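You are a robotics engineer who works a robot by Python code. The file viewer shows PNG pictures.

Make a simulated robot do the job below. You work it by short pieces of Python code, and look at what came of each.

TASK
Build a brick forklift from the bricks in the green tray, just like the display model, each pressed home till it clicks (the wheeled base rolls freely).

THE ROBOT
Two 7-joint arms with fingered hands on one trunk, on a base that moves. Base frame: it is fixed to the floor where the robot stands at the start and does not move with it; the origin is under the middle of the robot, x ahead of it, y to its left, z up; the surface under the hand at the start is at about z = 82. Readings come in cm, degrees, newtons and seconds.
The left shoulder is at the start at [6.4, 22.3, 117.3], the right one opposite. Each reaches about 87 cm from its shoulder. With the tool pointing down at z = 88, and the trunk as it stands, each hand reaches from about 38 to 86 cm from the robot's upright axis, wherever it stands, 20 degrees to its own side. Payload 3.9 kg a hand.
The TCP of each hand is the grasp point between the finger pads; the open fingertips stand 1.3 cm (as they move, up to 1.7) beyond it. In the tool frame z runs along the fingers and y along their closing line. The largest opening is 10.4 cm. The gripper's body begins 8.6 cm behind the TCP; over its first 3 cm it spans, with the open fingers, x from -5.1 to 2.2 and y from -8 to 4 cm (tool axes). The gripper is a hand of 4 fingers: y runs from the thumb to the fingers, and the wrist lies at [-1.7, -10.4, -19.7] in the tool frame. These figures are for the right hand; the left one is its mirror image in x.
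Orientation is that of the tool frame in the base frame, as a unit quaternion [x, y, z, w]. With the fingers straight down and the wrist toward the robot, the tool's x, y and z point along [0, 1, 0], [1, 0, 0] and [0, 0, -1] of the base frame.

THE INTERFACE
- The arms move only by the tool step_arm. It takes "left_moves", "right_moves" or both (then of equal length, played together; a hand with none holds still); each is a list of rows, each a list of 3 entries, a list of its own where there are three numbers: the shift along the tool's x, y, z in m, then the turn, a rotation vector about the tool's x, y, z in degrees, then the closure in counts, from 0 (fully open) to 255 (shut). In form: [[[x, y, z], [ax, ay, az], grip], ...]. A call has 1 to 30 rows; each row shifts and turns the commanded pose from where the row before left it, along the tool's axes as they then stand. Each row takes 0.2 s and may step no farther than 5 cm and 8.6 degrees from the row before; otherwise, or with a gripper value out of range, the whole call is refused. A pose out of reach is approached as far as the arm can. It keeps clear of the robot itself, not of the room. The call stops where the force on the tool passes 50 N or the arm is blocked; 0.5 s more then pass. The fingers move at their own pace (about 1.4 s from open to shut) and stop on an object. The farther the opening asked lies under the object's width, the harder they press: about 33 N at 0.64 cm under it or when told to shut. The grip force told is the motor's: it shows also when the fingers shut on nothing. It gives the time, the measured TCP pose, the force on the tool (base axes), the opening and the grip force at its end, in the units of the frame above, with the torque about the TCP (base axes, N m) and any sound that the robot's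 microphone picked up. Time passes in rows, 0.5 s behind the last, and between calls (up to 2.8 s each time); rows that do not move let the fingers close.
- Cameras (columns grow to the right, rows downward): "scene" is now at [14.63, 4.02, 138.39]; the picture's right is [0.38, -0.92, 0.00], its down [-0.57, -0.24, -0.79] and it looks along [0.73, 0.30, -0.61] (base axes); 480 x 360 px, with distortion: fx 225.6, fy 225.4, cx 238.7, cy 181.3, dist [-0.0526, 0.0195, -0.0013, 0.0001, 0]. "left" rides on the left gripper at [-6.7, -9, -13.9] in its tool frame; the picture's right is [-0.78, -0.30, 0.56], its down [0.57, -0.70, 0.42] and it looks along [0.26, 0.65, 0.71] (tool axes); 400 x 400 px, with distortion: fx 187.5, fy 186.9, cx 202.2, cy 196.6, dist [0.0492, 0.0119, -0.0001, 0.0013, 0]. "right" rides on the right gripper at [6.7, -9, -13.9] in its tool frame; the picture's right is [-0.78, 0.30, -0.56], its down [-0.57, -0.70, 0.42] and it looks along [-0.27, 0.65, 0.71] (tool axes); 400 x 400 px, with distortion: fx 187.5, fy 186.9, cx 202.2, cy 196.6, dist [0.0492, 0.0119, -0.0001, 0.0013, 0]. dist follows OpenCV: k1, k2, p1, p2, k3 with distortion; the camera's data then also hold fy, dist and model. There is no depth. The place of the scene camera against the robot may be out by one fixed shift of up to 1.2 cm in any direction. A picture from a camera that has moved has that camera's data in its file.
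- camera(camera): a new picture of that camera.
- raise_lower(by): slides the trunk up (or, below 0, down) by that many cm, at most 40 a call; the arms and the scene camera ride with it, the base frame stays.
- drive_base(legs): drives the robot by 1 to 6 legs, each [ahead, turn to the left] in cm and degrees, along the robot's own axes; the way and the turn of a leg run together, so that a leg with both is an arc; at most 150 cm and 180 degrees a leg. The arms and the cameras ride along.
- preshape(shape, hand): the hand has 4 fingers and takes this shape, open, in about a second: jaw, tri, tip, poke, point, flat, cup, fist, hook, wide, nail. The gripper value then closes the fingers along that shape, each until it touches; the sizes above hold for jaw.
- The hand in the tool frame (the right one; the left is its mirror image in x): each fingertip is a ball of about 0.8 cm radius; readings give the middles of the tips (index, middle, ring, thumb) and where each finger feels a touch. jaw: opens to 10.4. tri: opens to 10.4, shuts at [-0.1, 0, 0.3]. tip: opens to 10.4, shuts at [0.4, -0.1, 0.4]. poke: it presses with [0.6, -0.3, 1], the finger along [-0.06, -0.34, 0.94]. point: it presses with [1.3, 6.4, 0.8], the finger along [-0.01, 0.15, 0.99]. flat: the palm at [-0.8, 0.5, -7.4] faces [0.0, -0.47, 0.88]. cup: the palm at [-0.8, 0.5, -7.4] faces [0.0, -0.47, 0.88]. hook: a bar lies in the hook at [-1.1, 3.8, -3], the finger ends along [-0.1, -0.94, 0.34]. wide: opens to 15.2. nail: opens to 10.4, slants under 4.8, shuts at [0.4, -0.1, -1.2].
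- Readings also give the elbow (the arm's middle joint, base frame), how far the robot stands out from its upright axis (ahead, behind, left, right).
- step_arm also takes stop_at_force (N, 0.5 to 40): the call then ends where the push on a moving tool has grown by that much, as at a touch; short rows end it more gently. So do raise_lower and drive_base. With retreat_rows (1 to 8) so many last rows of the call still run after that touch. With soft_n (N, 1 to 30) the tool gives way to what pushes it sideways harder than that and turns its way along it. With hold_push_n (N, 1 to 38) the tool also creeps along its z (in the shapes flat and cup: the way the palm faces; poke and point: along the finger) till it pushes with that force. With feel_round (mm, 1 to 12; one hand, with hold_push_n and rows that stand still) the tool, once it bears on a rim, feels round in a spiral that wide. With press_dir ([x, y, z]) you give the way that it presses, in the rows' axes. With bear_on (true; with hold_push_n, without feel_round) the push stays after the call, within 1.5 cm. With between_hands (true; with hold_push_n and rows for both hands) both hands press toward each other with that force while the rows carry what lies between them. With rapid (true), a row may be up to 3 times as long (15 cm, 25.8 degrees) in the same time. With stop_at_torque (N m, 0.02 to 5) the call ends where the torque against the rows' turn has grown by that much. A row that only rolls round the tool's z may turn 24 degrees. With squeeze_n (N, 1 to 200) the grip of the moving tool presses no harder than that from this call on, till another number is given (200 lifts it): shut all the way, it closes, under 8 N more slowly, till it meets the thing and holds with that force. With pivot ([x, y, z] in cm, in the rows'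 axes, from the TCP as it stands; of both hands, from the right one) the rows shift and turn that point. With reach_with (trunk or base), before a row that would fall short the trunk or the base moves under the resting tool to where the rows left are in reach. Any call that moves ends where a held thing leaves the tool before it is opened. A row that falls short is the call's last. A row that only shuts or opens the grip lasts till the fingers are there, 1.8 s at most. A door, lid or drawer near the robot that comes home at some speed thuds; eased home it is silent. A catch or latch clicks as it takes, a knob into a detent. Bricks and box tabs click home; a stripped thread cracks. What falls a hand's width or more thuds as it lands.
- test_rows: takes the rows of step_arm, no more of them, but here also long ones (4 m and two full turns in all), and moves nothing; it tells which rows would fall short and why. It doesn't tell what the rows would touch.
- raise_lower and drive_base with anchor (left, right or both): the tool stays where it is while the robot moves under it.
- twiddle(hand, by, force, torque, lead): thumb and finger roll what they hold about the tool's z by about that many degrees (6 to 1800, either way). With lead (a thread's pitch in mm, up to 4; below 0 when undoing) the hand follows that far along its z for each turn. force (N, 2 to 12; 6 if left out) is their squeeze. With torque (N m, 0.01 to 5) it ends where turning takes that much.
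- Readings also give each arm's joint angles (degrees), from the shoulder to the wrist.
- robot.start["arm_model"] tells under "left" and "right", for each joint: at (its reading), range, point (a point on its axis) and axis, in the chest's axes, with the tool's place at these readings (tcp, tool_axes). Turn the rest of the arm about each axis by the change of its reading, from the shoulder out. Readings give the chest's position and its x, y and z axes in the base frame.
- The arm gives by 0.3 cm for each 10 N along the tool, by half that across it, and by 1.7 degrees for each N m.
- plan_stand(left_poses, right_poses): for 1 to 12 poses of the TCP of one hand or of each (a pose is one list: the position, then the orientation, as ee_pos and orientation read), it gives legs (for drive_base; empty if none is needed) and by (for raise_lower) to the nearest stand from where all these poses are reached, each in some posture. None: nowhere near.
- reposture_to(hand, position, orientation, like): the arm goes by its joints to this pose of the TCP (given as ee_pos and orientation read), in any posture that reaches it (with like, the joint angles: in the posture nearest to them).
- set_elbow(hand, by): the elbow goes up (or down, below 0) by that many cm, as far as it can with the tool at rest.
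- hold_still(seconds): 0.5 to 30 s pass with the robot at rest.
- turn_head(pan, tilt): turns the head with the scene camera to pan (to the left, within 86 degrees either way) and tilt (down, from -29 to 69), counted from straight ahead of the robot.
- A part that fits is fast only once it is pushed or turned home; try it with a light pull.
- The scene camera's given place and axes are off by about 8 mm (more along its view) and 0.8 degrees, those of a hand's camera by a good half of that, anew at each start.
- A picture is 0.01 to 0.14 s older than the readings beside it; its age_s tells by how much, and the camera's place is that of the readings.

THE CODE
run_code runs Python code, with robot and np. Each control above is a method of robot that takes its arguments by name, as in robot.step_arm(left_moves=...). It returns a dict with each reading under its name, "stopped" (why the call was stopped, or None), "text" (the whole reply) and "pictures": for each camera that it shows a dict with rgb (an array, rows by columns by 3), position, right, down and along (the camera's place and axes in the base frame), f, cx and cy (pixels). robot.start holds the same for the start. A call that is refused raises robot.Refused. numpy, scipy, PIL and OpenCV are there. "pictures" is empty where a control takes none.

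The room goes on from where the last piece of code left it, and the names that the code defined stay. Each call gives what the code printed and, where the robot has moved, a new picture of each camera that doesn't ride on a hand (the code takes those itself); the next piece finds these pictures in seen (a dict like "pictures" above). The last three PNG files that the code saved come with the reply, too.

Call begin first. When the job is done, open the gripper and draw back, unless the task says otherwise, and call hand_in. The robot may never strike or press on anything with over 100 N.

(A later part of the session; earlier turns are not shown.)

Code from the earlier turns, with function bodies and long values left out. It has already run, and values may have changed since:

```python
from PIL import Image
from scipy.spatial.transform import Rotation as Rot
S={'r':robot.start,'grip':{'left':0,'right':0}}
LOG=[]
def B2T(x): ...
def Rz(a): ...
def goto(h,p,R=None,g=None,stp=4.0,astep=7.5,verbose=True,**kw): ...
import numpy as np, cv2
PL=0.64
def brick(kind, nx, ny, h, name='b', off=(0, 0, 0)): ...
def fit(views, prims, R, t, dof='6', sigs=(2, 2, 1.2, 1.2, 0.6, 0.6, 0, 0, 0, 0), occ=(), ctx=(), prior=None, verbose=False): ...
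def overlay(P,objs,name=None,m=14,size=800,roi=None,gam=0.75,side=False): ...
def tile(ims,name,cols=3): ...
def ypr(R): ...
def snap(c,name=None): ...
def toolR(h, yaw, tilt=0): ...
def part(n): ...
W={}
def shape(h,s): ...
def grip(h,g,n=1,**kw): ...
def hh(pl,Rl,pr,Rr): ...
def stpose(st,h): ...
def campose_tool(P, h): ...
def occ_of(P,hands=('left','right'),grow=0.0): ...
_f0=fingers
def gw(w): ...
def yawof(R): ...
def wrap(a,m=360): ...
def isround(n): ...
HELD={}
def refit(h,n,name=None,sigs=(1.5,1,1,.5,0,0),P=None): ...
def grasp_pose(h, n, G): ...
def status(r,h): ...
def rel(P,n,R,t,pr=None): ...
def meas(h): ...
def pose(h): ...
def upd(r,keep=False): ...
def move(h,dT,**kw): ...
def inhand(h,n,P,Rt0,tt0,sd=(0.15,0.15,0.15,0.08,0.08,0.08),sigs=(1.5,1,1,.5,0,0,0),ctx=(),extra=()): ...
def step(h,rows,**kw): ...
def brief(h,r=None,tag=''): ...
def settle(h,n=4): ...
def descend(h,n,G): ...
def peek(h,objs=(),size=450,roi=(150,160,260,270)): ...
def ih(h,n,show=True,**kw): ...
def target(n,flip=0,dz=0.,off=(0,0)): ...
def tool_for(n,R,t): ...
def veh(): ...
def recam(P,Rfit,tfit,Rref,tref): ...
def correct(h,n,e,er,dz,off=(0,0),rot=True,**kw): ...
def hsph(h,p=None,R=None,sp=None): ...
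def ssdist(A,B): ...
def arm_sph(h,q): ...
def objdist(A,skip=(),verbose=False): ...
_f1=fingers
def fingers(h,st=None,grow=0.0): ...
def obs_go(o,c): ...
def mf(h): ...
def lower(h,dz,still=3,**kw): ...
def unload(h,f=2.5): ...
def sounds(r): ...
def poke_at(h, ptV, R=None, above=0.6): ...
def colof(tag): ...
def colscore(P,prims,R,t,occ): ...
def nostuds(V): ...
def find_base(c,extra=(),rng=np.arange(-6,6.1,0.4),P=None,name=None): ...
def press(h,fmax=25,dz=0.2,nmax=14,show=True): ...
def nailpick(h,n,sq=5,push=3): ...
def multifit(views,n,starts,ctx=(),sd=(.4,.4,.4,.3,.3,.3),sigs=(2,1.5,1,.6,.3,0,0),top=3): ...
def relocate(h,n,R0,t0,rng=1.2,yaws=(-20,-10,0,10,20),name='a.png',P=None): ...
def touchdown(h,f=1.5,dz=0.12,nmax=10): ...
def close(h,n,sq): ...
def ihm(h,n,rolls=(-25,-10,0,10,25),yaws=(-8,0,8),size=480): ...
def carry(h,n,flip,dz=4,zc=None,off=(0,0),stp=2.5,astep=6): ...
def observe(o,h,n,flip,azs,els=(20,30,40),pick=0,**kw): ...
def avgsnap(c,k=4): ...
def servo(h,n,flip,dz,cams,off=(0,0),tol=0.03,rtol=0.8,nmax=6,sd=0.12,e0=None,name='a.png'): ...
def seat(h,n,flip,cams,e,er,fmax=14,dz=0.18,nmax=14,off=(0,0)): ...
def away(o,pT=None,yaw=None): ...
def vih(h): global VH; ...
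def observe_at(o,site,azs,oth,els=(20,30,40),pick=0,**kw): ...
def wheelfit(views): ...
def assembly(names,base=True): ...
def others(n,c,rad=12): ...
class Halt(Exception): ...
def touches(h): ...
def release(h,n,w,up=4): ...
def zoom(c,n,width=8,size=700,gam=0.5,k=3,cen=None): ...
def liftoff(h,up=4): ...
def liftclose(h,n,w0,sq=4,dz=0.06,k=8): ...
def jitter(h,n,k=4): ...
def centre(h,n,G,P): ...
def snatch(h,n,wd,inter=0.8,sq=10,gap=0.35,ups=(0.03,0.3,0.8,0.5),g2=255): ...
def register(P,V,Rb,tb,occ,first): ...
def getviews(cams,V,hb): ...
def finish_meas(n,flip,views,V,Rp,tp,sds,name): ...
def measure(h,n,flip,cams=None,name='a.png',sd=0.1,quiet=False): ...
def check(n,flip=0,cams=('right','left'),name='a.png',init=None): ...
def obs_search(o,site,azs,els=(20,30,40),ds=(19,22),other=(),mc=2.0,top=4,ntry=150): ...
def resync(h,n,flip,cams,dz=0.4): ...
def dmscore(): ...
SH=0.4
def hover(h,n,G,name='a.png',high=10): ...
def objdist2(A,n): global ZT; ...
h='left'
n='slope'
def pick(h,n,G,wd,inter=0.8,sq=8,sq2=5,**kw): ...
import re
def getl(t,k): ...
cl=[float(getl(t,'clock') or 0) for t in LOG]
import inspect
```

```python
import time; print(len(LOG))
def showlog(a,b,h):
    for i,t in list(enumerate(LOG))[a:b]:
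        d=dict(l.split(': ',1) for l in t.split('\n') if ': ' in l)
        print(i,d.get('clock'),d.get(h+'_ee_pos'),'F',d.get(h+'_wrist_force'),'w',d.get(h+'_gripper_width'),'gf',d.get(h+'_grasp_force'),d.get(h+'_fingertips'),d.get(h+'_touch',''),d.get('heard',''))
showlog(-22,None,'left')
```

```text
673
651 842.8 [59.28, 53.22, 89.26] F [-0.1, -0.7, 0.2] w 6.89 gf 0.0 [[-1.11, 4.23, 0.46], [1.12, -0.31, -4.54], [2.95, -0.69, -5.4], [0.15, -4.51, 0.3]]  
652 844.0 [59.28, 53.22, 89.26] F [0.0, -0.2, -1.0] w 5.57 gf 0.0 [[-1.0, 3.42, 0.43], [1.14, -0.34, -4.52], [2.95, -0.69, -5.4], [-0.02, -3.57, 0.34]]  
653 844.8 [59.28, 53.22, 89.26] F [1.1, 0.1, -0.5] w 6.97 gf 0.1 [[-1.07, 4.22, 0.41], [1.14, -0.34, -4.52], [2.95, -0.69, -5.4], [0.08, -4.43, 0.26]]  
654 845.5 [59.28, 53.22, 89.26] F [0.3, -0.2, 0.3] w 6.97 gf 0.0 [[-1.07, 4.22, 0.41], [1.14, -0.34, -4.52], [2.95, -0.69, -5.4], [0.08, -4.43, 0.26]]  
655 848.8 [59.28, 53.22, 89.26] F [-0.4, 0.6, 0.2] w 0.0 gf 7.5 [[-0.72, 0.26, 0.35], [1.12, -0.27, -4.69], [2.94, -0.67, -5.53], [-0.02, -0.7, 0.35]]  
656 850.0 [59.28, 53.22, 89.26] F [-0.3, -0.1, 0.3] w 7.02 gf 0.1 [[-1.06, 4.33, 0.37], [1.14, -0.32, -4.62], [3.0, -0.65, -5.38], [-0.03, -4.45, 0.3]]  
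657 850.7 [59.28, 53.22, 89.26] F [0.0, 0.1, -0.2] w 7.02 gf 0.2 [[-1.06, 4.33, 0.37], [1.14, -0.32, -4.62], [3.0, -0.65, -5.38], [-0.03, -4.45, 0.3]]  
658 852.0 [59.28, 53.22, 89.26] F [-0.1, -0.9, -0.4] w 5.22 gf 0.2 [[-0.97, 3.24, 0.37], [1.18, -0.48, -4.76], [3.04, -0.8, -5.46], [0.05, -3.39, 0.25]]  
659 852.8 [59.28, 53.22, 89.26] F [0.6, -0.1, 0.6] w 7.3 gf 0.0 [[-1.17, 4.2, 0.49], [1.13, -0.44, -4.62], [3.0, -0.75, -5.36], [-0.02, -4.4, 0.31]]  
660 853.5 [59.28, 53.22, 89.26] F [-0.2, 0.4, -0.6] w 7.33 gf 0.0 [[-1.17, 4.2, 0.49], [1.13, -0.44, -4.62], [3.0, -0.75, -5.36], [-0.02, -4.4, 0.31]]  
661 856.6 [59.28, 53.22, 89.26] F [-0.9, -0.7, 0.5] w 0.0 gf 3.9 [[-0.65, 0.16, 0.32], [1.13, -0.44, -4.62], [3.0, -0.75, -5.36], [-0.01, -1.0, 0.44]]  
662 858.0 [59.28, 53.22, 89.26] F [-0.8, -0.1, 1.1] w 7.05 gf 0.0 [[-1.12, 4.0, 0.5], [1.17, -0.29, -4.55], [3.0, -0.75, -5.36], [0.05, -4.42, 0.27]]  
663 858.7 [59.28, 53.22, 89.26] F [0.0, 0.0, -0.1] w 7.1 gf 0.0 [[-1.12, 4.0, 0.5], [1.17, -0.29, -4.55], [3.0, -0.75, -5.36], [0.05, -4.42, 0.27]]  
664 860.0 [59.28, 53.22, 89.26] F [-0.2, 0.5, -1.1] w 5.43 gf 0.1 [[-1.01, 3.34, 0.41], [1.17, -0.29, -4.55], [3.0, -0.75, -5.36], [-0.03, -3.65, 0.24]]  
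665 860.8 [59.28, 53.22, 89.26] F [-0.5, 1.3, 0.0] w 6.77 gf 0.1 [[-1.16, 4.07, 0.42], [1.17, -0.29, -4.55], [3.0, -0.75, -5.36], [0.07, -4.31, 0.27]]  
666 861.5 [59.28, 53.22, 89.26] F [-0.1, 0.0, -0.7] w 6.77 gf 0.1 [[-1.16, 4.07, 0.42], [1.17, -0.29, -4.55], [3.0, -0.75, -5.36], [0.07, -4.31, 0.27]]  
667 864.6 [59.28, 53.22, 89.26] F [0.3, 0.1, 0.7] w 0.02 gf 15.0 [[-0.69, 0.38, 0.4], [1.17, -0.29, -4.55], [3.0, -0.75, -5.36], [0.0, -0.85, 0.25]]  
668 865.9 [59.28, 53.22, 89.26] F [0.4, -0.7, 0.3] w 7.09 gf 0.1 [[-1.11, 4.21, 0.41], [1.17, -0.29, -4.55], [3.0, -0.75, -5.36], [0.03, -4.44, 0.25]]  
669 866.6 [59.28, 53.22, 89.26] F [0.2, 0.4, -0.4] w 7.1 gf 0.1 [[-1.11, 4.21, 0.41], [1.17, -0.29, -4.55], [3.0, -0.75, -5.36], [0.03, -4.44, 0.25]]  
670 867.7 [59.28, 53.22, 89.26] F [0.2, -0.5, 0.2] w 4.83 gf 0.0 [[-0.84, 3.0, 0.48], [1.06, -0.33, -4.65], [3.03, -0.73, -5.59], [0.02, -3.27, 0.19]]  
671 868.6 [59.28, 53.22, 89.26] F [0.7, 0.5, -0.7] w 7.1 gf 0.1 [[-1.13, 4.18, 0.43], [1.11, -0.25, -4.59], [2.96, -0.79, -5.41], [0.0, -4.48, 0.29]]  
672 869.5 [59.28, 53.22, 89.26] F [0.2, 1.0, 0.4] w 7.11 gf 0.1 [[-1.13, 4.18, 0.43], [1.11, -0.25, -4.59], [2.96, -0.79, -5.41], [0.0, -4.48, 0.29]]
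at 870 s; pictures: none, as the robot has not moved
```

```python
showlog(625,651,'left')
for i,t in enumerate(LOG):
    for h in ('left','right'):
        if getl(t,h+'_touch') and (i==0 or not getl(LOG[i-1],h+'_touch')): print('--',h);showlog(max(0,i-2),i+2,h)
```

```text
[[0.82, 1.28, 0.37], [-1.17, 1.36, 0.4], [-3.05, -0.63, -5.73], [-0.05, -1.47, 0.24]] [[0.78, 0.68, 0.42], [-1.12, 0.66, 0.39], -, [0.05, -0.92, 0.28]] 
279 396.9 [73.92, 30.18, 87.67] F [-0.1, 0.1, 0.0] w 1.0 gf 4.9 [[0.82, 1.28, 0.37], [-1.17, 1.36, 0.4], [-3.02, -0.58, -6.16], [-0.05, -1.47, 0.24]] [[0.83, 0.64, 0.42], [-1.12, 0.67, 0.37], -, [-0.03, -0.87, 0.29]] 
-- left
306 427.7 [75.15, 59.54, 81.92] F [-0.1, -0.8, 2.5] w 2.89 gf 0.0 [[-0.95, 2.06, -1.18], [1.15, -0.33, -4.63], [2.96, -0.68, -5.39], [-0.04, -2.3, -1.28]]  
307 429.8 [75.06, 59.48, 82.15] F [0.6, -0.4, 6.4] w 0.55 gf 5.1 [[-0.76, 0.53, -1.35], [1.14, -0.29, -5.26], [3.01, -0.69, -6.19], [-0.01, -1.38, -1.36]]  
308 430.9 [74.99, 59.55, 83.41] F [0.2, 0.4, 0.0] w 0.37 gf 4.8 [[-0.82, 0.47, -1.31], [1.07, -0.31, -5.59], [3.02, -0.45, -6.3], [0.01, -1.55, -1.37]] [[-0.8, 0.24, -1.07], -, -, [-0.39, -1.1, -0.35]] 
309 432.3 [74.96, 59.52, 86.42] F [0.6, 0.6, 0.4] w 0.37 gf 4.9 [[-0.82, 0.47, -1.31], [1.07, -0.31, -5.59], [3.02, -0.45, -6.3], [0.01, -1.55, -1.37]] [[-0.83, 0.21, -1.1], -, -, [-0.43, -1.15, -0.35]] 
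-- left
331 455.7 [74.54, 59.03, 83.7] F [0.2, 0.3, 4.0] w 2.5 gf 0.1 [[-0.92, 2.08, 0.33], [1.16, 2.07, 0.44], [3.0, -0.7, -5.34], [-0.01, -1.98, 0.28]]  
332 456.5 [74.54, 59.01, 83.71] F [-0.2, -0.6, -0.2] w 2.5 gf 0.0 [[-0.92, 2.08, 0.33], [1.16, 2.07, 0.44], [3.0, -0.7, -5.34], [-0.01, -1.98, 0.28]]  
333 457.8 [74.6, 58.94, 84.19] F [0.7, -1.3, 4.1] w 0.01 gf 2.1 [[-0.64, 0.52, 0.38], [1.07, 0.65, 0.4], [3.0, -0.7, -5.34], [0.15, -0.82, 0.32]] [-, [1.15, 0.38, 1.26], -, [0.49, -0.92, 1.04]] 
334 458.9 [74.71, 59.02, 84.24] F [0.3, 0.4, 5.1] w 0.01 gf 1.8 [[-0.69, 0.39, 0.43], [1.12, 0.38, 0.29], [2.99, -0.61, -5.76], [0.06, -0.81, 0.22]] [-, -, -, [0.13, -0.97, 1.1]] 
-- left
357 483.6 [74.25, 59.76, 82.13] F [0.1, 0.5, 0.1] w 1.7 gf 0.1 [[-0.82, 1.46, -1.26], [1.15, -0.24, -4.68], [3.05, -0.71, -5.41], [-0.12, -1.61, -1.38]]  
358 484.8 [74.25, 59.76, 82.12] F [0.1, -0.2, -0.8] w 1.67 gf 0.1 [[-0.9, 1.42, -1.21], [1.04, -0.29, -4.53], [2.97, -0.68, -5.39], [-0.07, -1.68, -1.39]]  
359 485.5 [74.25, 59.76, 82.13] F [-0.1, 0.6, 0.2] w 1.5 gf 0.1 [[-0.84, 1.24, -1.26], [1.08, -0.27, -4.83], [3.02, -0.72, -5.59], [-0.17, -1.37, -1.45]] [[-0.34, 0.68, -0.73], -, -, [0.29, -0.82, -0.71]] 
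360 487.0 [74.24, 59.77, 82.13] F [0.8, 0.7, 1.0] w 1.3 gf 0.4 [[-0.81, 1.28, -1.23], [1.1, -0.23, -4.89], [3.01, -0.6, -5.72], [-0.17, -1.37, -1.45]]  
-- left
360 487.0 [74.24, 59.77, 82.13] F [0.8, 0.7, 1.0] w 1.3 gf 0.4 [[-0.81, 1.28, -1.23], [1.1, -0.23, -4.89], [3.01, -0.6, -5.72], [-0.17, -1.37, -1.45]]  
361 487.9 [74.41, 59.67, 82.29] F [-0.8, 1.1, 2.7] w 1.0 gf 5.4 [[-0.75, 1.06, -1.42], [1.11, -0.4, -4.96], [3.0, -0.78, -5.66], [-0.1, -1.23, -1.43]]  
362 489.2 [74.45, 59.65, 82.25] F [0.2, 1.0, 2.3] w 0.92 gf 0.7 [[-0.81, 1.01, -1.33], [1.11, -0.37, -4.8], [3.01, -0.71, -5.62], [-0.05, -1.29, -1.23]] [[-0.98, 0.65, -0.68], -, -, -] 
363 489.9 [74.24, 59.74, 82.17] F [0.8, 1.1, 2.5] w 0.5 gf 3.9 [[-0.83, 0.75, -1.29], [1.04, -0.44, -5.12], [2.96, -0.66, -5.89], [-0.11, -0.94, -1.28]] [[-0.9, 0.94, -0.73], -, -, [-0.1, -0.5, -0.64]] 
-- left
448 595.5 [67.09, 45.07, 88.38] F [-0.2, 1.1, 0.3] w 2.73 gf 0.1 [[-0.9, 2.15, 0.41], [1.1, 2.34, 0.34], [3.05, -0.69, -5.46], [0.0, -2.36, 0.32]]  
449 596.4 [67.12, 45.06, 88.39] F [-0.7, 0.0, 0.0] w 2.73 gf 0.1 [[-0.9, 2.15, 0.41], [1.1, 2.34, 0.34], [3.05, -0.69, -5.46], [0.0, -2.36, 0.32]]  
450 597.9 [67.11, 45.07, 88.36] F [0.4, 0.6, 0.1] w 1.25 gf 5.5 [[-0.77, 1.35, 0.36], [1.13, 1.41, 0.44], [3.0, -0.74, -5.79], [-0.05, -1.48, 0.37]] [[-0.84, 0.66, 0.31], [1.05, 0.65, 0.42], -, [0.0, -0.83, 0.34]] 
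451 598.9 [67.12, 45.07, 88.4] F [0.3, 0.0, 2.0] w 1.06 gf 4.8 [[-0.77, 1.35, 0.36], [1.13, 1.41, 0.44], [2.94, -0.6, -6.17], [-0.05, -1.48, 0.37]] [[-0.82, 0.72, 0.44], [1.13, 0.65, 0.39], -, [0.02, -0.77, 0.35]] 
-- left
483 644.3 [75.16, 32.49, 89.84] F [0.5, 0.1, 0.5] w 0.34 gf 0.0 [[-0.76, 0.94, 0.46], [1.08, 1.01, 0.4], [3.03, -0.76, -5.39], [0.02, -1.03, 0.34]]  
484 645.0 [75.23, 32.39, 89.59] F [-0.2, 0.7, -0.9] w 0.34 gf 0.1 [[-0.76, 0.94, 0.46], [1.08, 1.01, 0.4], [3.03, -0.76, -5.39], [0.02, -1.03, 0.34]]  
485 645.7 [75.23, 32.5, 89.45] F [-0.5, 0.2, 0.4] w 0.35 gf 0.2 [[-0.76, 0.94, 0.46], [1.08, 1.01, 0.4], [3.03, -0.76, -5.39], [0.02, -1.03, 0.34]] [-, -, -, [-0.27, -0.52, 0.81]] 
486 646.4 [75.23, 32.43, 89.33] F [-1.1, -0.2, 2.5] w 0.45 gf 0.0 [[-0.76, 0.94, 0.46], [1.08, 1.01, 0.4], [3.03, -0.76, -5.39], [-0.03, -1.12, 0.29]] [-, [1.14, 0.4, 0.79], -, [-0.05, -0.81, 0.94]] 
-- right
509 682.0 [68.83, 4.15, 83.85] F [-0.8, -0.2, -0.6] w 6.86 gf 0.0 [[1.09, 4.06, 0.38], [-1.03, -0.3, -4.63], [-2.99, -0.73, -5.4], [0.03, -4.21, 0.33]]  
510 684.3 [68.69, 3.85, 84.48] F [-2.1, -0.9, 5.8] w 5.51 gf 3.8 [[1.05, 3.32, 0.4], [-1.09, -0.28, -5.3], [-3.0, -0.59, -6.03], [0.03, -3.83, 0.31]]  
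511 685.6 [68.84, 3.99, 85.05] F [-0.7, 1.9, 10.5] w 4.35 gf 4.1 [[0.92, 2.67, 0.36], [-1.09, -0.28, -5.3], [-2.97, -0.62, -6.14], [-0.01, -3.07, 0.36]] [[0.9, 2.69, 0.77], -, -, [-0.03, -3.24, 0.86]] 
512 688.1 [68.92, 4.08, 85.39] F [-0.7, -0.4, 5.4] w 7.65 gf 0.1 [[1.06, 4.61, 0.42], [-1.19, -0.37, -4.68], [-3.05, -0.72, -5.4], [-0.06, -4.87, 0.18]]  
-- right
516 692.3 [68.53, 4.2, 85.66] F [0.1, -0.1, 3.8] w 7.62 gf 0.1 [[1.06, 4.61, 0.42], [-1.19, -0.37, -4.68], [-3.05, -0.72, -5.4], [0.01, -4.75, 0.24]]  
517 692.7 [68.5, 4.22, 85.65] F [-0.9, 0.2, 4.2] w 7.61 gf 0.2 [[1.06, 4.61, 0.42], [-1.19, -0.37, -4.68], [-3.05, -0.72, -5.4], [0.01, -4.75, 0.24]]  
518 694.2 [68.59, 4.24, 84.84] F [1.4, -0.9, 4.1] w 7.85 gf 0.0 [[1.06, 4.61, 0.42], [-1.19, -0.37, -4.68], [-3.05, -0.72, -5.4], [-0.04, -5.03, 0.34]] [-, -, -, [-0.01, -4.73, 0.5]] 
519 694.9 [68.61, 4.27, 84.88] F [1.1, -0.7, 7.4] w 7.86 gf 0.0 [[1.06, 4.61, 0.42], [-1.19, -0.37, -4.68], [-3.05, -0.72, -5.4], [0.02, -5.01, 0.24]]  
-- right
526 699.7 [68.62, 4.2, 84.85] F [1.4, -1.4, 7.6] w 7.15 gf 0.1 [[1.01, 3.99, 0.52], [-1.19, -0.37, -4.68], [-3.05, -0.72, -5.4], [-0.01, -4.59, 0.33]]  
527 701.4 [68.64, 4.21, 84.87] F [1.7, -2.0, 5.8] w 6.55 gf 2.9 [[1.01, 3.42, 0.54], [-1.07, -0.25, -5.23], [-2.85, -0.7, -5.94], [-0.13, -4.33, 0.33]]  
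528 702.1 [68.61, 4.25, 84.86] F [0.2, -1.4, 5.3] w 6.56 gf 0.1 [[1.01, 3.67, 0.53], [-1.12, -0.32, -4.5], [-3.03, -0.71, -5.4], [-0.2, -4.29, 0.25]] [-, -, -, [-0.02, -4.33, 0.41]] 
529 702.6 [68.61, 4.25, 84.87] F [1.2, -0.6, 7.4] w 6.56 gf 0.1 [[1.06, 3.81, 0.46], [-1.12, -0.32, -4.5], [-3.03, -0.71, -5.4], [-0.2, -4.29, 0.25]]  
-- right
550 719.3 [69.82, 3.75, 84.03] F [-0.5, -0.6, -1.1] w 6.77 gf 0.1 [[1.07, 4.26, 0.43], [-1.05, 3.96, 0.35], [-3.02, -0.69, -5.42], [0.05, -4.15, 0.28]]  
551 720.0 [69.82, 3.75, 84.03] F [-0.5, 0.7, -0.6] w 6.78 gf 0.1 [[1.07, 4.26, 0.43], [-1.05, 3.96, 0.35], [-3.02, -0.69, -5.42], [0.05, -4.15, 0.28]]  
552 722.5 [69.78, 3.66, 85.79] F [-0.2, 0.6, -0.2] w 5.15 gf 10.1 [[1.01, 3.4, 0.35], [-1.12, 3.39, 0.4], [-3.04, -0.52, -6.27], [-0.01, -3.37, 0.32]] [[0.98, 3.25, 0.4], [-1.13, 3.22, 0.43], -, [0.01, -3.21, 0.25]] 
553 723.3 [69.79, 3.66, 85.78] F [-0.4, 0.4, -0.1] w 5.14 gf 9.7 [[1.01, 3.4, 0.35], [-1.12, 3.39, 0.4], [-3.04, -0.52, -6.27], [0.01, -3.53, 0.35]] [[1.04, 3.21, 0.39], [-1.12, 3.14, 0.35], -, [-0.1, -3.21, 0.29]] 
-- right
606 778.4 [77.85, 30.8, 88.5] F [0.6, 0.4, 0.1] w 0.0 gf 0.0 [[0.51, -1.83, -0.68], [-1.13, -0.3, -4.46], [-2.97, -0.75, -5.42], [1.81, 1.81, -4.13]]  
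607 779.5 [77.88, 30.69, 88.29] F [0.6, -0.2, 0.3] w 0.0 gf 0.0 [[0.51, -1.83, -0.68], [-1.13, -0.3, -4.46], [-2.97, -0.75, -5.42], [1.81, 1.81, -4.13]]  
608 780.6 [77.68, 30.69, 88.32] F [-1.8, -0.9, 5.6] w 0.0 gf 0.0 [[0.5, -1.56, -0.43], [-1.13, -0.3, -4.46], [-2.97, -0.75, -5.42], [1.81, 1.81, -4.13]] [[0.97, -1.23, 0.33], -, -, -] 
609 781.9 [78.03, 30.72, 87.99] F [1.0, 0.4, 2.6] w 0.0 gf 0.1 [[0.58, -2.0, -0.82], [-1.13, -0.3, -4.46], [-2.97, -0.75, -5.42], [1.81, 1.81, -4.13]] [[0.76, -2.23, -0.02], -, -, -]
at 870 s; pictures: none, as the robot has not moved
```

```python
showlog(628,650,'left');print();showlog(268,281,'right')
```

```text
628 813.0 [63.45, 47.51, 99.95] F [0.0, 1.0, 0.0] w 0.0 gf 0.1 [[-0.84, -0.44, -5.58], [1.13, -0.67, -5.56], [2.94, -0.96, -6.12], [-2.07, 1.63, -1.82]]  
629 813.9 [63.4, 47.53, 99.98] F [0.4, -0.1, 0.7] w 9.7 gf 0.0 [[-1.17, 5.51, 0.44], [1.14, -0.31, -4.53], [3.0, -0.64, -5.44], [-0.32, -5.41, 0.3]]  
630 815.3 [59.41, 53.31, 100.1] F [0.1, -0.6, -0.7] w 7.55 gf 0.1 [[-1.13, 4.52, 0.4], [1.19, -0.36, -4.48], [3.03, -0.76, -5.37], [-0.01, -4.61, 0.28]]  
631 816.0 [59.42, 53.3, 100.08] F [-0.5, 0.6, 0.0] w 7.56 gf 0.0 [[-1.13, 4.52, 0.4], [1.09, -0.32, -4.57], [3.03, -0.76, -5.37], [-0.06, -4.77, 0.33]]  
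632 821.4 [59.48, 53.37, 87.71] F [0.0, -0.5, 0.1] w 7.56 gf 0.1 [[-1.13, 4.52, 0.4], [1.09, -0.32, -4.57], [3.03, -0.76, -5.37], [-0.06, -4.77, 0.33]]  
633 822.2 [59.49, 53.35, 87.73] F [0.0, 0.0, 0.5] w 7.56 gf 0.0 [[-1.13, 4.52, 0.4], [1.09, -0.32, -4.57], [3.03, -0.76, -5.37], [-0.06, -4.77, 0.33]]  
634 822.9 [59.49, 53.36, 87.74] F [-0.5, 0.0, -0.6] w 7.18 gf 0.1 [[-1.14, 4.21, 0.42], [1.1, -0.41, -4.68], [3.01, -0.76, -5.45], [-0.04, -4.38, 0.28]]  
635 823.9 [59.49, 53.35, 87.73] F [-0.7, 0.4, 0.6] w 7.36 gf 0.2 [[-0.98, 4.34, 0.42], [1.07, -0.33, -4.58], [2.96, -0.79, -5.37], [-0.02, -4.48, 0.31]]  
636 825.4 [59.38, 53.22, 85.6] F [0.9, 0.1, 0.2] w 7.36 gf 0.2 [[-0.98, 4.34, 0.42], [1.07, -0.33, -4.58], [2.96, -0.79, -5.37], [-0.02, -4.48, 0.31]]  
637 825.8 [59.39, 53.21, 85.61] F [-0.1, 0.2, 0.4] w 7.36 gf 0.1 [[-0.98, 4.34, 0.42], [1.07, -0.33, -4.58], [2.96, -0.79, -5.37], [-0.02, -4.48, 0.31]]  
638 826.8 [59.33, 53.38, 83.93] F [0.5, 0.4, 0.2] w 7.36 gf 0.0 [[-0.98, 4.34, 0.42], [1.07, -0.33, -4.58], [2.96, -0.79, -5.37], [-0.02, -4.48, 0.31]]  
639 827.5 [59.32, 53.39, 83.94] F [0.2, -0.5, 0.4] w 7.36 gf 0.1 [[-0.98, 4.34, 0.42], [1.07, -0.33, -4.58], [2.96, -0.79, -5.37], [-0.02, -4.48, 0.31]]  
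640 828.4 [59.32, 53.4, 83.95] F [0.2, 1.1, 0.1] w 7.0 gf 0.1 [[-1.02, 4.05, 0.46], [1.15, -0.38, -4.51], [2.96, -0.79, -5.37], [0.0, -4.25, 0.34]]  
641 829.1 [59.32, 53.39, 83.95] F [-1.4, -0.2, 0.5] w 7.05 gf 0.0 [[-1.02, 4.05, 0.46], [1.14, -0.26, -4.57], [3.01, -0.66, -5.29], [0.0, -4.25, 0.34]]  
642 831.2 [59.23, 53.24, 85.86] F [-0.8, -0.6, 2.3] w 3.39 gf 0.6 [[-0.98, 2.22, 0.51], [1.08, -0.38, -4.66], [3.06, -0.69, -5.37], [0.05, -2.96, 0.3]]  
643 832.3 [59.22, 53.28, 85.81] F [-1.4, 0.3, 0.4] w 1.21 gf 0.1 [[-0.67, 1.03, 0.4], [1.08, -0.38, -4.66], [3.06, -0.69, -5.37], [0.01, -1.75, 0.28]]  
644 833.1 [59.23, 53.24, 85.84] F [0.8, 0.4, 0.0] w 0.0 gf 5.8 [[-0.6, 0.19, 0.4], [1.08, -0.38, -4.66], [3.06, -0.69, -5.37], [0.02, -0.62, 0.36]]  
645 834.4 [59.33, 53.27, 85.65] F [0.4, 0.1, 0.5] w 0.0 gf 5.0 [[-0.6, -0.18, 0.23], [1.07, -0.23, -4.97], [3.03, -0.7, -5.73], [0.22, -0.65, 0.21]]  
646 836.0 [59.28, 53.2, 89.31] F [0.3, 1.1, 0.5] w 0.0 gf 5.4 [[-0.68, 0.1, 0.3], [1.1, -0.23, -5.54], [3.03, -0.51, -6.19], [0.19, -0.5, 0.17]]  
647 837.1 [59.28, 53.21, 89.26] F [0.3, 0.6, -0.3] w 7.16 gf 0.1 [[-1.11, 4.15, 0.35], [1.12, -0.31, -4.54], [2.95, -0.69, -5.4], [-0.02, -4.32, 0.32]]  
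648 837.8 [59.28, 53.21, 89.26] F [0.2, 0.7, 0.0] w 7.15 gf 0.0 [[-1.11, 4.15, 0.35], [1.12, -0.31, -4.54], [2.95, -0.69, -5.4], [-0.02, -4.32, 0.32]]  
649 840.9 [59.28, 53.22, 89.26] F [-0.6, -0.5, -0.4] w 0.0 gf 5.2 [[-0.69, 0.35, 0.37], [1.12, -0.31, -4.54], [2.95, -0.69, -5.4], [-0.04, -0.73, 0.35]]  

268 386.0 [73.72, 30.28, 87.39] F [0.4, 1.4, 3.5] w 1.19 gf 5.5 [[0.8, 1.16, 0.46], [-1.12, 1.1, 0.25], [-3.09, -0.52, -6.27], [-0.02, -1.75, 0.27]] [[0.78, 0.42, 0.28], [-1.11, 0.52, 0.33], -, [0.02, -1.09, 0.34]] 
269 386.9 [73.79, 30.26, 87.33] F [-0.7, 0.1, 2.9] w 1.18 gf 4.9 [[0.8, 1.16, 0.46], [-1.12, 1.1, 0.25], [-3.09, -0.52, -6.27], [-0.02, -1.75, 0.27]] [[0.81, 0.45, 0.33], [-1.17, 0.48, 0.35], -, [0.03, -1.09, 0.31]] 
270 387.8 [73.8, 30.26, 87.36] F [-0.2, -0.5, 1.4] w 1.15 gf 5.3 [[0.8, 1.16, 0.46], [-1.12, 1.21, 0.37], [-3.09, -0.52, -6.27], [-0.02, -1.75, 0.27]] [[0.74, 0.46, 0.29], [-1.08, 0.52, 0.23], -, [0.08, -1.13, 0.32]] 
271 388.7 [73.85, 30.23, 87.61] F [0.0, -1.2, -0.3] w 1.18 gf 4.8 [[0.8, 1.2, 0.37], [-1.01, 0.99, 0.26], [-3.09, -0.52, -6.27], [-0.02, -1.75, 0.27]] [[0.76, 0.63, 0.3], [-1.13, 0.52, 0.31], -, [0.01, -1.12, 0.31]] 
272 390.2 [73.83, 30.24, 87.65] F [-0.2, 0.4, 0.5] w 2.72 gf 0.1 [[0.95, 2.11, 0.47], [-1.08, 2.07, 0.41], [-2.96, -0.74, -5.56], [0.0, -2.34, 0.26]]  
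273 390.7 [73.83, 30.24, 87.65] F [0.4, -0.1, 0.8] w 2.75 gf 0.1 [[0.95, 2.11, 0.47], [-1.08, 2.07, 0.41], [-3.03, -0.68, -5.36], [0.0, -2.34, 0.26]]  
274 391.7 [73.65, 30.26, 91.08] F [-0.2, 0.0, -0.7] w 2.75 gf 0.1 [[0.95, 2.11, 0.47], [-1.08, 2.07, 0.41], [-3.03, -0.68, -5.36], [0.0, -2.34, 0.26]]  
275 392.3 [73.84, 30.14, 89.9] F [-0.5, -0.3, -0.2] w 2.75 gf 0.1 [[0.95, 2.11, 0.47], [-1.08, 2.07, 0.41], [-3.03, -0.68, -5.36], [0.0, -2.34, 0.26]]  
276 393.6 [73.94, 30.18, 87.65] F [0.1, 0.7, 0.2] w 2.75 gf 0.0 [[0.95, 2.11, 0.47], [-1.08, 2.07, 0.41], [-3.03, -0.68, -5.36], [0.0, -2.34, 0.26]]  
277 394.4 [73.92, 30.18, 87.65] F [-0.1, 0.1, -0.6] w 2.75 gf 0.1 [[0.95, 2.11, 0.47], [-1.08, 2.07, 0.41], [-3.03, -0.68, -5.36], [0.0, -2.34, 0.26]]  
278 395.9 [73.92, 30.18, 87.67] F [0.8, 0.4, 0.4] w 1.03 gf 4.8 [[0.82, 1.28, 0.37], [-1.17, 1.36, 0.4], [-3.05, -0.63, -5.73], [-0.05, -1.47, 0.24]] [[0.78, 0.68, 0.42], [-1.12, 0.66, 0.39], -, [0.05, -0.92, 0.28]] 
279 396.9 [73.92, 30.18, 87.67] F [-0.1, 0.1, 0.0] w 1.0 gf 4.9 [[0.82, 1.28, 0.37], [-1.17, 1.36, 0.4], [-3.02, -0.58, -6.16], [-0.05, -1.47, 0.24]] [[0.83, 0.64, 0.42], [-1.12, 0.67, 0.37], -, [-0.03, -0.87, 0.29]] 
280 397.4 [73.91, 30.18, 87.68] F [-0.9, 0.2, 0.9] w 0.95 gf 8.4 [[0.82, 1.28, 0.37], [-1.17, 1.36, 0.4], [-2.97, -0.54, -6.35], [-0.05, -1.47, 0.24]] [[0.82, 0.72, 0.39], [-1.1, 0.65, 0.41], -, [-0.01, -0.93, 0.26]]
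at 870 s; pictures: none, as the robot has not moved
```

```python
h='left';n='slope'
move(h,[0,0,2],verbose=False);shape(h,'tri')
G=dict(dyaw=-90,pt=(0.33,0,1.02),tp=(0.03,-0.05,0.36),w=7.6,hov=3.2)
P=hover(h,n,G,high=5)
Pa=descend(h,n,G);print(mf(h))
Image.fromarray(overlay(Pa,[(part(n),*W[n])],m=25,size=600,gam=0.6,side=True)).save('b.png')
```

```text
hover [74.65 28.42 83.88] yaw -82 [ 42.  52. -33.  73.  97. -78. -68.] 0.0 37 other arm 34.8 forearm (np.float64(8.18372414490532), 'model')
refit slope [74.45 28.6  82.5 ] yaw 7.9 moved [0.1  0.18 0.  ] 0.1 [0.7]
  clearance at grasp (np.float64(0.003619142765064143), 'r14a') excl. floor (0.0, 'r14a') x range low 73.1 77.3 y 23.1 34.4
 T [74.73 28.7  83.79] F [-0.   0.5  1. ] M [-0.03 -0.01  0.06] w 7.86 gf 0.0 tips [[-1.08, 4.53, 0.38], [1.06, 4.63, 0.41], [-0.09, -4.69, 0.27]] {'mean force': [-0.08, 0.24, 0.1]} 
in tool [0.05 0.02 0.41] want (0.03, -0.05, 0.36) dyaw 0.2 [0.66]
[0.01 0.25 0.1 ]
at 879 s; pictures: scene, a.png, b.png
```

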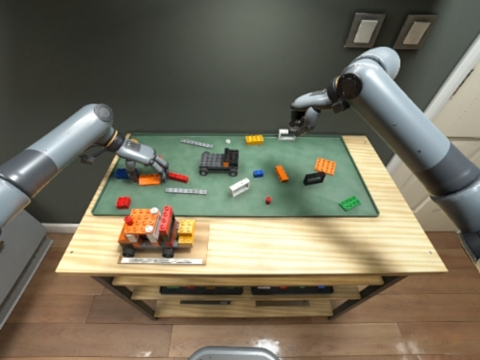

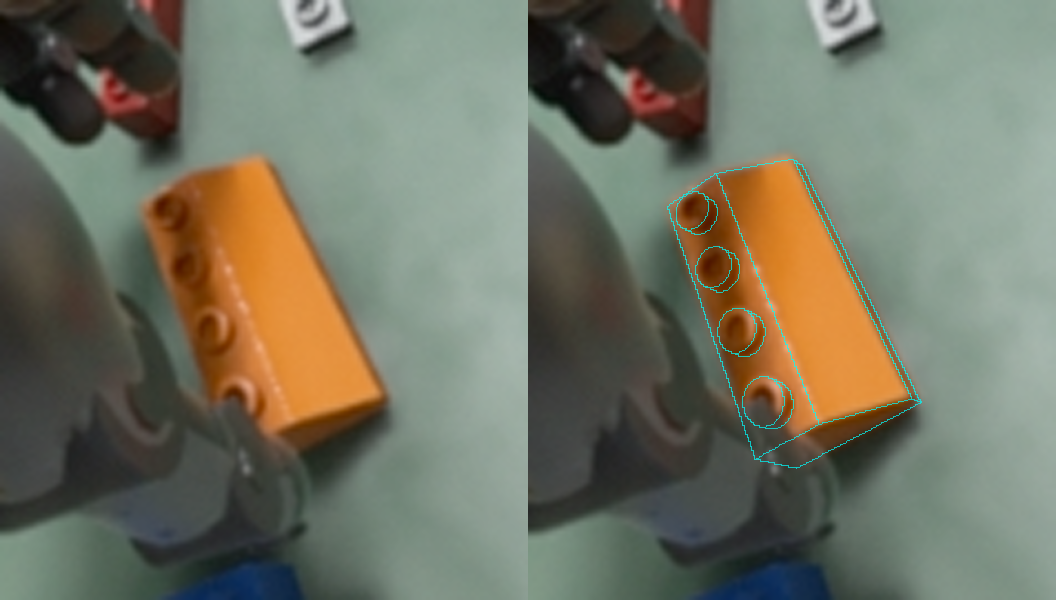

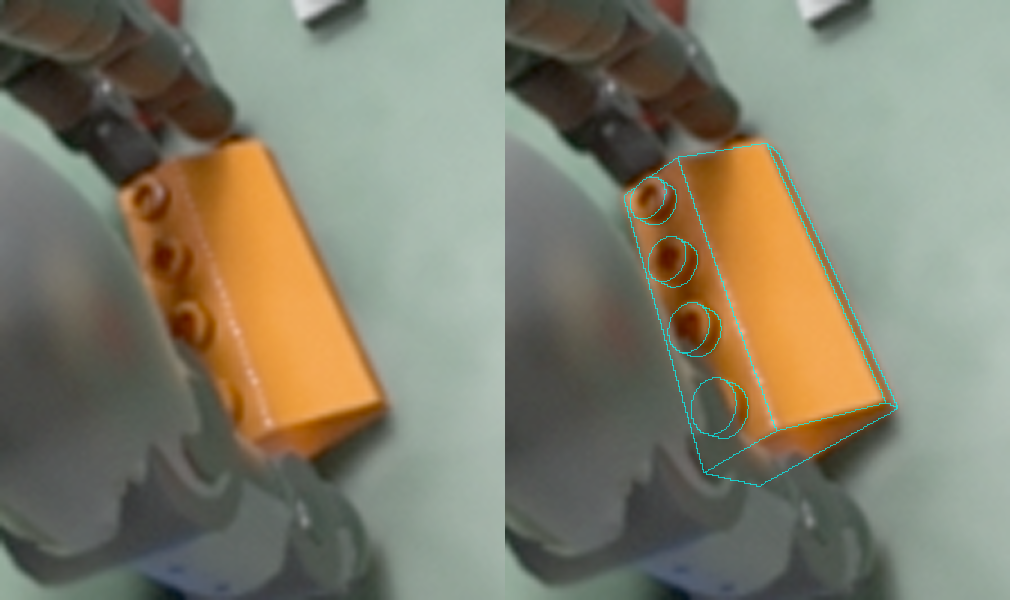

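```python
grip(h,gw(6.8),squeeze_n=2);settle(h,2);brief(h)
ims=[]
for i in range(3):
    r=step(h,[[[0,0,-0.0001],[0,0,0],255]],squeeze_n=2);brief(h,r);ims.append(peek(h,size=400))
    if r[h+'_gripper_width']<5.6 or r[h+'_ee_pos'][2]>84.1: break
tile(ims,'a.png')
```

```text
T [74.72 28.69 83.78] F [-0.7  0.2  0.5] M [-0.02  0.01 -0.01] w 7.06 gf 0.0 tips [[-1.06, 4.12, 0.42], [1.07, 4.14, 0.4], [0.01, -4.32, 0.26]] {'mean force': [-0.32, -0.08, -0.01]} 
 T [74.85 28.49 84.13] F [ 0.6 -3.   4.5] M [-0.13 -0.01  0.03] w 5.73 gf 0.1 tips [[-1.0, 3.4, 0.42], [1.12, 3.15, 0.42], [0.04, -4.11, 0.28]] {}
at 882 s; pictures: scene, a.png
```

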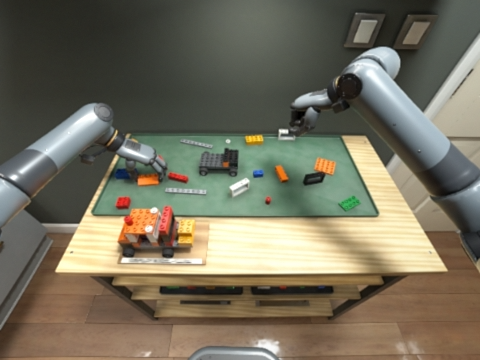

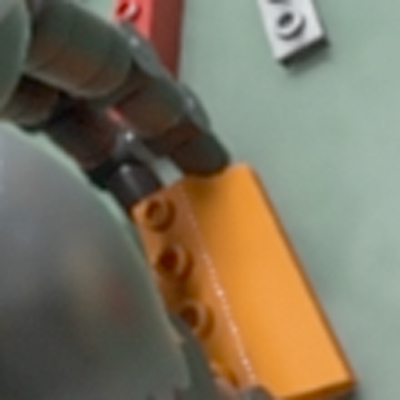

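```python
print(S['r']['text'])
r=step(h,[[[0,0,0],[0,0,0],gw(5.9)]]*1,squeeze_n=2);brief(h,r)
for i in range(3):
    r=settle(h,3);brief(h,r)
P=snap(h);p,R=campose_tool(P,h)
res=multifit([dict(P,occ=occ_of(P))],n,[W[n]],sd=(.4,.4,.3,.2,.2,.2))
for sc,R2,t2 in res: print(sc,B2T(t2),B2T(t2-W[n][1]),np.degrees(Rot.from_matrix(W[n][0].T@R2).as_rotvec()),R.T@(t2-p))
overlay(P,[(part(n),R2,t2)],'a.png',m=25,size=600,gam=0.6,side=True);
```

```text
clock: 882.4
left_ee_pos: [59.95, 53.11, 84.13]
left_orientation: [0.969, 0.249, 0.002, 0.002]
left_wrist_force: [1.6, -2.6, 4.5]
left_moment: [-0.12, -0.06, 0.03]
left_gripper_width: 5.73
left_grasp_force: 0.1
left_shape: tri
left_fingertips: [[-1.0, 3.4, 0.42], [1.12, 3.15, 0.42], [3.08, -0.76, -5.36], [0.04, -4.11, 0.28]]
left_joint angles: [43.6, 53.6, -36.4, 72.7, 100.1, -76.0, -68.4]
left_elbow: [22.41, 53.56, 107.32]
right_ee_pos: [76.83, 11.75, 100.91]
right_orientation: [0.209, 0.978, 0.001, -0.001]
right_wrist_force: [2.0, 0.1, -0.7]
right_moment: [-0.02, 0.0, -0.01]
right_gripper_width: 9.58
right_grasp_force: 0.1
right_shape: fist
right_fingertips: [[0.78, -0.5, -5.7], [-1.04, -0.71, -5.66], [-2.94, -0.93, -6.12], [2.24, 1.44, -1.78]]
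right_joint angles: [45.4, 49.9, -26.7, 103.1, 69.6, -77.6, -0.1]
right_elbow: [52.97, -23.19, 107.45]
left joints allow a turn about the tool's z of: [50.0, -170.0]
trunk travel left (down, up): [-62.7, 31.3]
robot x, y, heading: [12.42, 4.77, 20.6]
stands out: [68.7, 24.1, 49.4, 48.7]
chest position: [12.25, 4.51, 117.5]
chest axes: [[0.9352, 0.3541, 0.0001], [-0.3541, 0.9352, 0.0005], [0.0001, -0.0005, 1.0]]
head pan, tilt: [0.1, 48.0]
 T [74.9  28.62 84.08] F [0.1 1.7 1.2] M [ 0.04 -0.01  0.  ] w 5.97 gf 0.0 tips [[-0.94, 3.74, 0.45], [1.15, 3.67, 0.4], [0.15, -3.97, 0.23]] {'mean force': [0.35, 0.27, 1.61]} 
 T [74.92 28.61 84.1 ] F [-0.2  1.5  2.2] M [ 0.05  0.01 -0.02] w 6.04 gf 0.0 tips [[-0.94, 3.74, 0.45], [1.15, 3.67, 0.4], [0.15, -3.97, 0.23]] {'mean force': [-0.21, 0.49, 1.11]} 
 T [74.92 28.61 84.1 ] F [0.2 1.  1.5] M [ 0.02  0.   -0.02] w 6.04 gf 0.0 tips [[-0.94, 3.74, 0.45], [1.15, 3.67, 0.4], [0.15, -3.97, 0.23]] {'mean force': [-0.45, 0.53, 0.54]} 
 T [74.92 28.62 84.1 ] F [0.4 1.  0.3] M [ 0.02  0.02 -0.01] w 6.04 gf 0.0 tips [[-0.94, 3.74, 0.45], [1.15, 3.67, 0.4], [0.15, -3.97, 0.23]] {'mean force': [-0.11, 0.73, 0.89]} 
0.69 [74.42 28.57 82.23] [-0.11 -0.03 -0.27] [-1.04  2.62 -8.19] [-0.52 -0.05  1.92]
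at 887 s; pictures: scene, a.png
```

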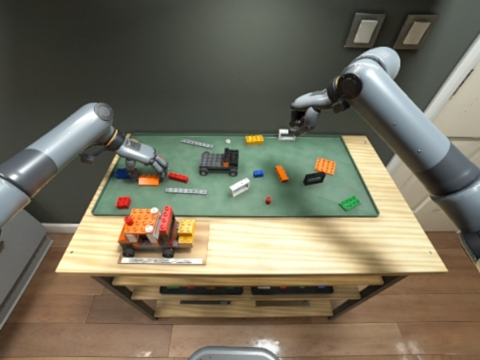

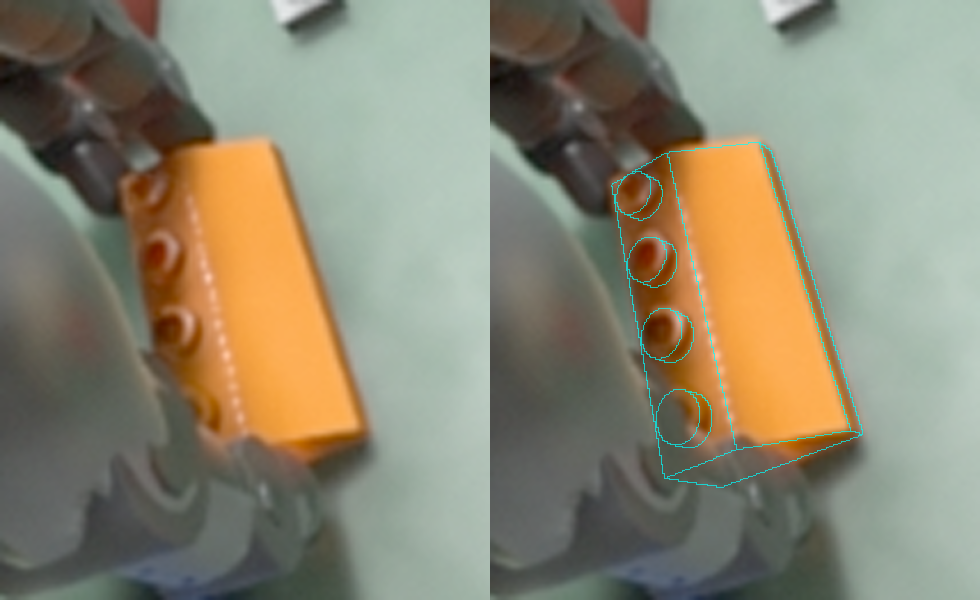

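```python
r=step(h,[[[0,0,0],[0,0,0],gw(7.4)]]*4);brief(h,r);print(r['chest position'],r['right_ee_pos'])
r=settle(h,4);brief(h,r)
P=snap(h);p,R=campose_tool(P,h)
res=multifit([dict(P,occ=occ_of(P))],n,[W[n],(R2,t2)],sd=(.4,.4,.3,.2,.2,.2))
for sc,R2,t2 in res: print(sc,B2T(t2),B2T(t2-W[n][1]),np.degrees(Rot.from_matrix(W[n][0].T@R2).as_rotvec()),R.T@(t2-p))
overlay(P,[(part(n),R2,t2)],'a.png',m=25,size=600,gam=0.6,side=True);
for i in range(len(LOG)-12,len(LOG)): print(i,getl(LOG[i],'chest position'),getl(LOG[i],'robot x, y, heading'),getl(LOG[i],'left_ee_pos'),getl(LOG[i],'left_joint angles'))
```

```text
T [74.94 28.6  84.06] F [ 0.2  0.  -0.7] M [0.   0.01 0.  ] w 7.35 gf 0.0 tips [[-1.09, 4.46, 0.42], [1.08, 4.41, 0.42], [0.01, -4.63, 0.33]] {'mean force': [-0.05, -0.15, 0.21]} 
[12.27, 4.56, 117.48] [76.93, 11.86, 101.02]
 T [74.93 28.61 84.07] F [ 0.2 -0.5  0. ] M [-0.03 -0.01  0.01] w 7.35 gf 0.1 tips [[-1.09, 4.46, 0.42], [1.08, 4.41, 0.42], [0.01, -4.63, 0.33]] {'mean force': [0.28, -0.12, -0.16]} 
0.66 [74.39 28.58 82.25] [-0.13 -0.02 -0.25] [-0.87  3.67 -8.17] [-0.55 -0.07  1.86]
0.66 [74.38 28.58 82.25] [-0.14 -0.01 -0.25] [-0.73  4.42 -8.16] [-0.56 -0.08  1.86]
680 [12.26, 4.66, 117.45] [12.42, 4.77, 20.7] [59.93, 53.15, 85.33] [43.5, 53.9, -34.5, 74.0, 99.3, -77.7, -66.9]
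681 [12.25, 4.67, 117.49] [12.42, 4.77, 20.7] [59.76, 53.25, 83.74] [43.5, 53.4, -36.4, 72.4, 99.9, -76.1, -68.5]
682 [12.26, 4.66, 117.5] [12.42, 4.77, 20.7] [59.76, 53.26, 83.79] [43.6, 53.6, -36.5, 72.6, 100.0, -76.0, -68.5]
683 [12.26, 4.66, 117.5] [12.42, 4.77, 20.7] [59.76, 53.25, 83.79] [43.6, 53.6, -36.5, 72.6, 100.0, -76.0, -68.5]
684 [12.26, 4.66, 117.5] [12.42, 4.77, 20.7] [59.76, 53.25, 83.78] [43.6, 53.6, -36.5, 72.6, 100.0, -76.0, -68.5]
685 [12.25, 4.51, 117.5] [12.42, 4.77, 20.6] [59.95, 53.11, 84.13] [43.6, 53.6, -36.4, 72.7, 100.1, -76.0, -68.4]
686 [12.25, 4.56, 117.5] [12.42, 4.77, 20.7] [59.95, 53.25, 84.08] [43.7, 53.6, -36.5, 72.8, 100.0, -76.1, -68.1]
687 [12.26, 4.56, 117.48] [12.42, 4.77, 20.7] [59.97, 53.25, 84.1] [43.7, 53.6, -36.5, 72.8, 100.0, -76.1, -68.1]
688 [12.26, 4.56, 117.48] [12.42, 4.77, 20.7] [59.97, 53.25, 84.1] [43.7, 53.6, -36.5, 72.8, 100.0, -76.1, -68.1]
689 [12.26, 4.56, 117.48] [12.42, 4.77, 20.7] [59.97, 53.26, 84.1] [43.7, 53.6, -36.5, 72.8, 100.0, -76.1, -68.1]
690 [12.27, 4.56, 117.48] [12.42, 4.77, 20.7] [59.99, 53.24, 84.06] [43.7, 53.6, -36.5, 72.7, 100.0, -76.1, -68.2]
691 [12.27, 4.56, 117.48] [12.42, 4.77, 20.7] [59.98, 53.25, 84.07] [43.7, 53.6, -36.5, 72.7, 100.0, -76.1, -68.2]
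at 889 s; pictures: scene, a.png
```

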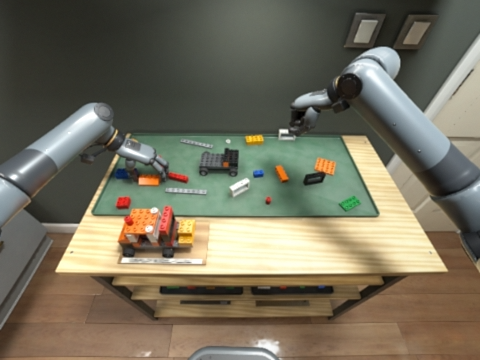

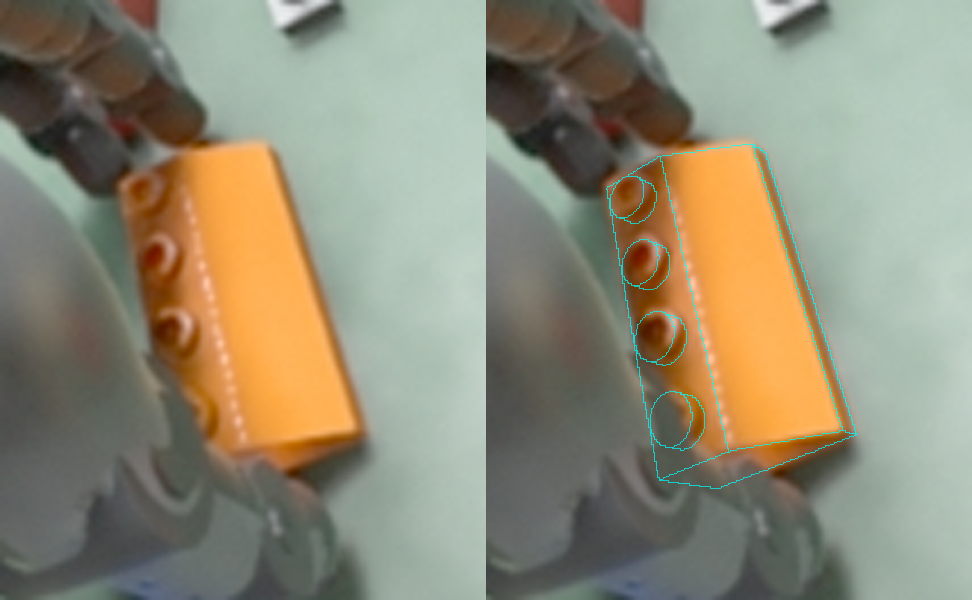

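```python
print(part('slope')[:2], SH, PL)
P0=avgsnap(h,3);P0['occ']=occ_of(P0)
lower(h,-3.0);settle(h,2);P1=avgsnap(h,3);P1['occ']=occ_of(P1)
p,R=pose(h);c=W[n][1]
goto(h,c+[0,0,6.5],toolR(h,-15),verbose=False);settle(h,2);P2=avgsnap(h,3);P2['occ']=occ_of(P2)
R2,t2,inf=fit([P0,P1,P2],part(n),Rz(-8)@W[n][0],W[n][1],'xyyaw',sigs=(2,1.5,1,.5,0,0));print(B2T(t2),yawof(R2),inf['sc']);W[n]=(R2,t2)
tile([overlay(P,[(part(n),R2,t2)],m=10,size=480,gam=0.6,side=True) for P in (P0,P1,P2)],'a.png',1)
```

```text
[{'t': 'poly', 'N': array([[ 1.  ,  0.  ,  0.  ],
       [ 0.  ,  1.  ,  0.  ],
       [ 0.  ,  0.  ,  1.  ],
       [-1.  , -0.  , -0.  ],
       [-0.  , -1.  , -0.  ],
       [-0.  , -0.  , -1.  ],
       [-0.65,  0.  ,  0.76]]), 'D': array([ 1.59,  3.19,  1.92,  1.59,  3.19, -0.  ,  1.45]), 'lo': array([-1.59, -3.19,  0.  ]), 'hi': array([1.59, 3.19, 1.92]), 'tag': 'slope'}, {'t': 'cyl', 'c': array([ 0.8, -2.4]), 'r': 0.475, 'z0': np.float64(1.92), 'z1': np.float64(2.32), 'hole': 0.28, 'ax': 2, 'o': [0, 1], 'lo': array([ 0.33, -2.88,  1.92]), 'hi': array([ 1.27, -1.93,  2.32]), 'tag': 'slopes'}] 0.4 0.64
[74.23 28.51 82.5 ] 0.304897325401148 [0.57 0.65 0.83]
at 893 s; pictures: scene, a.png
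```

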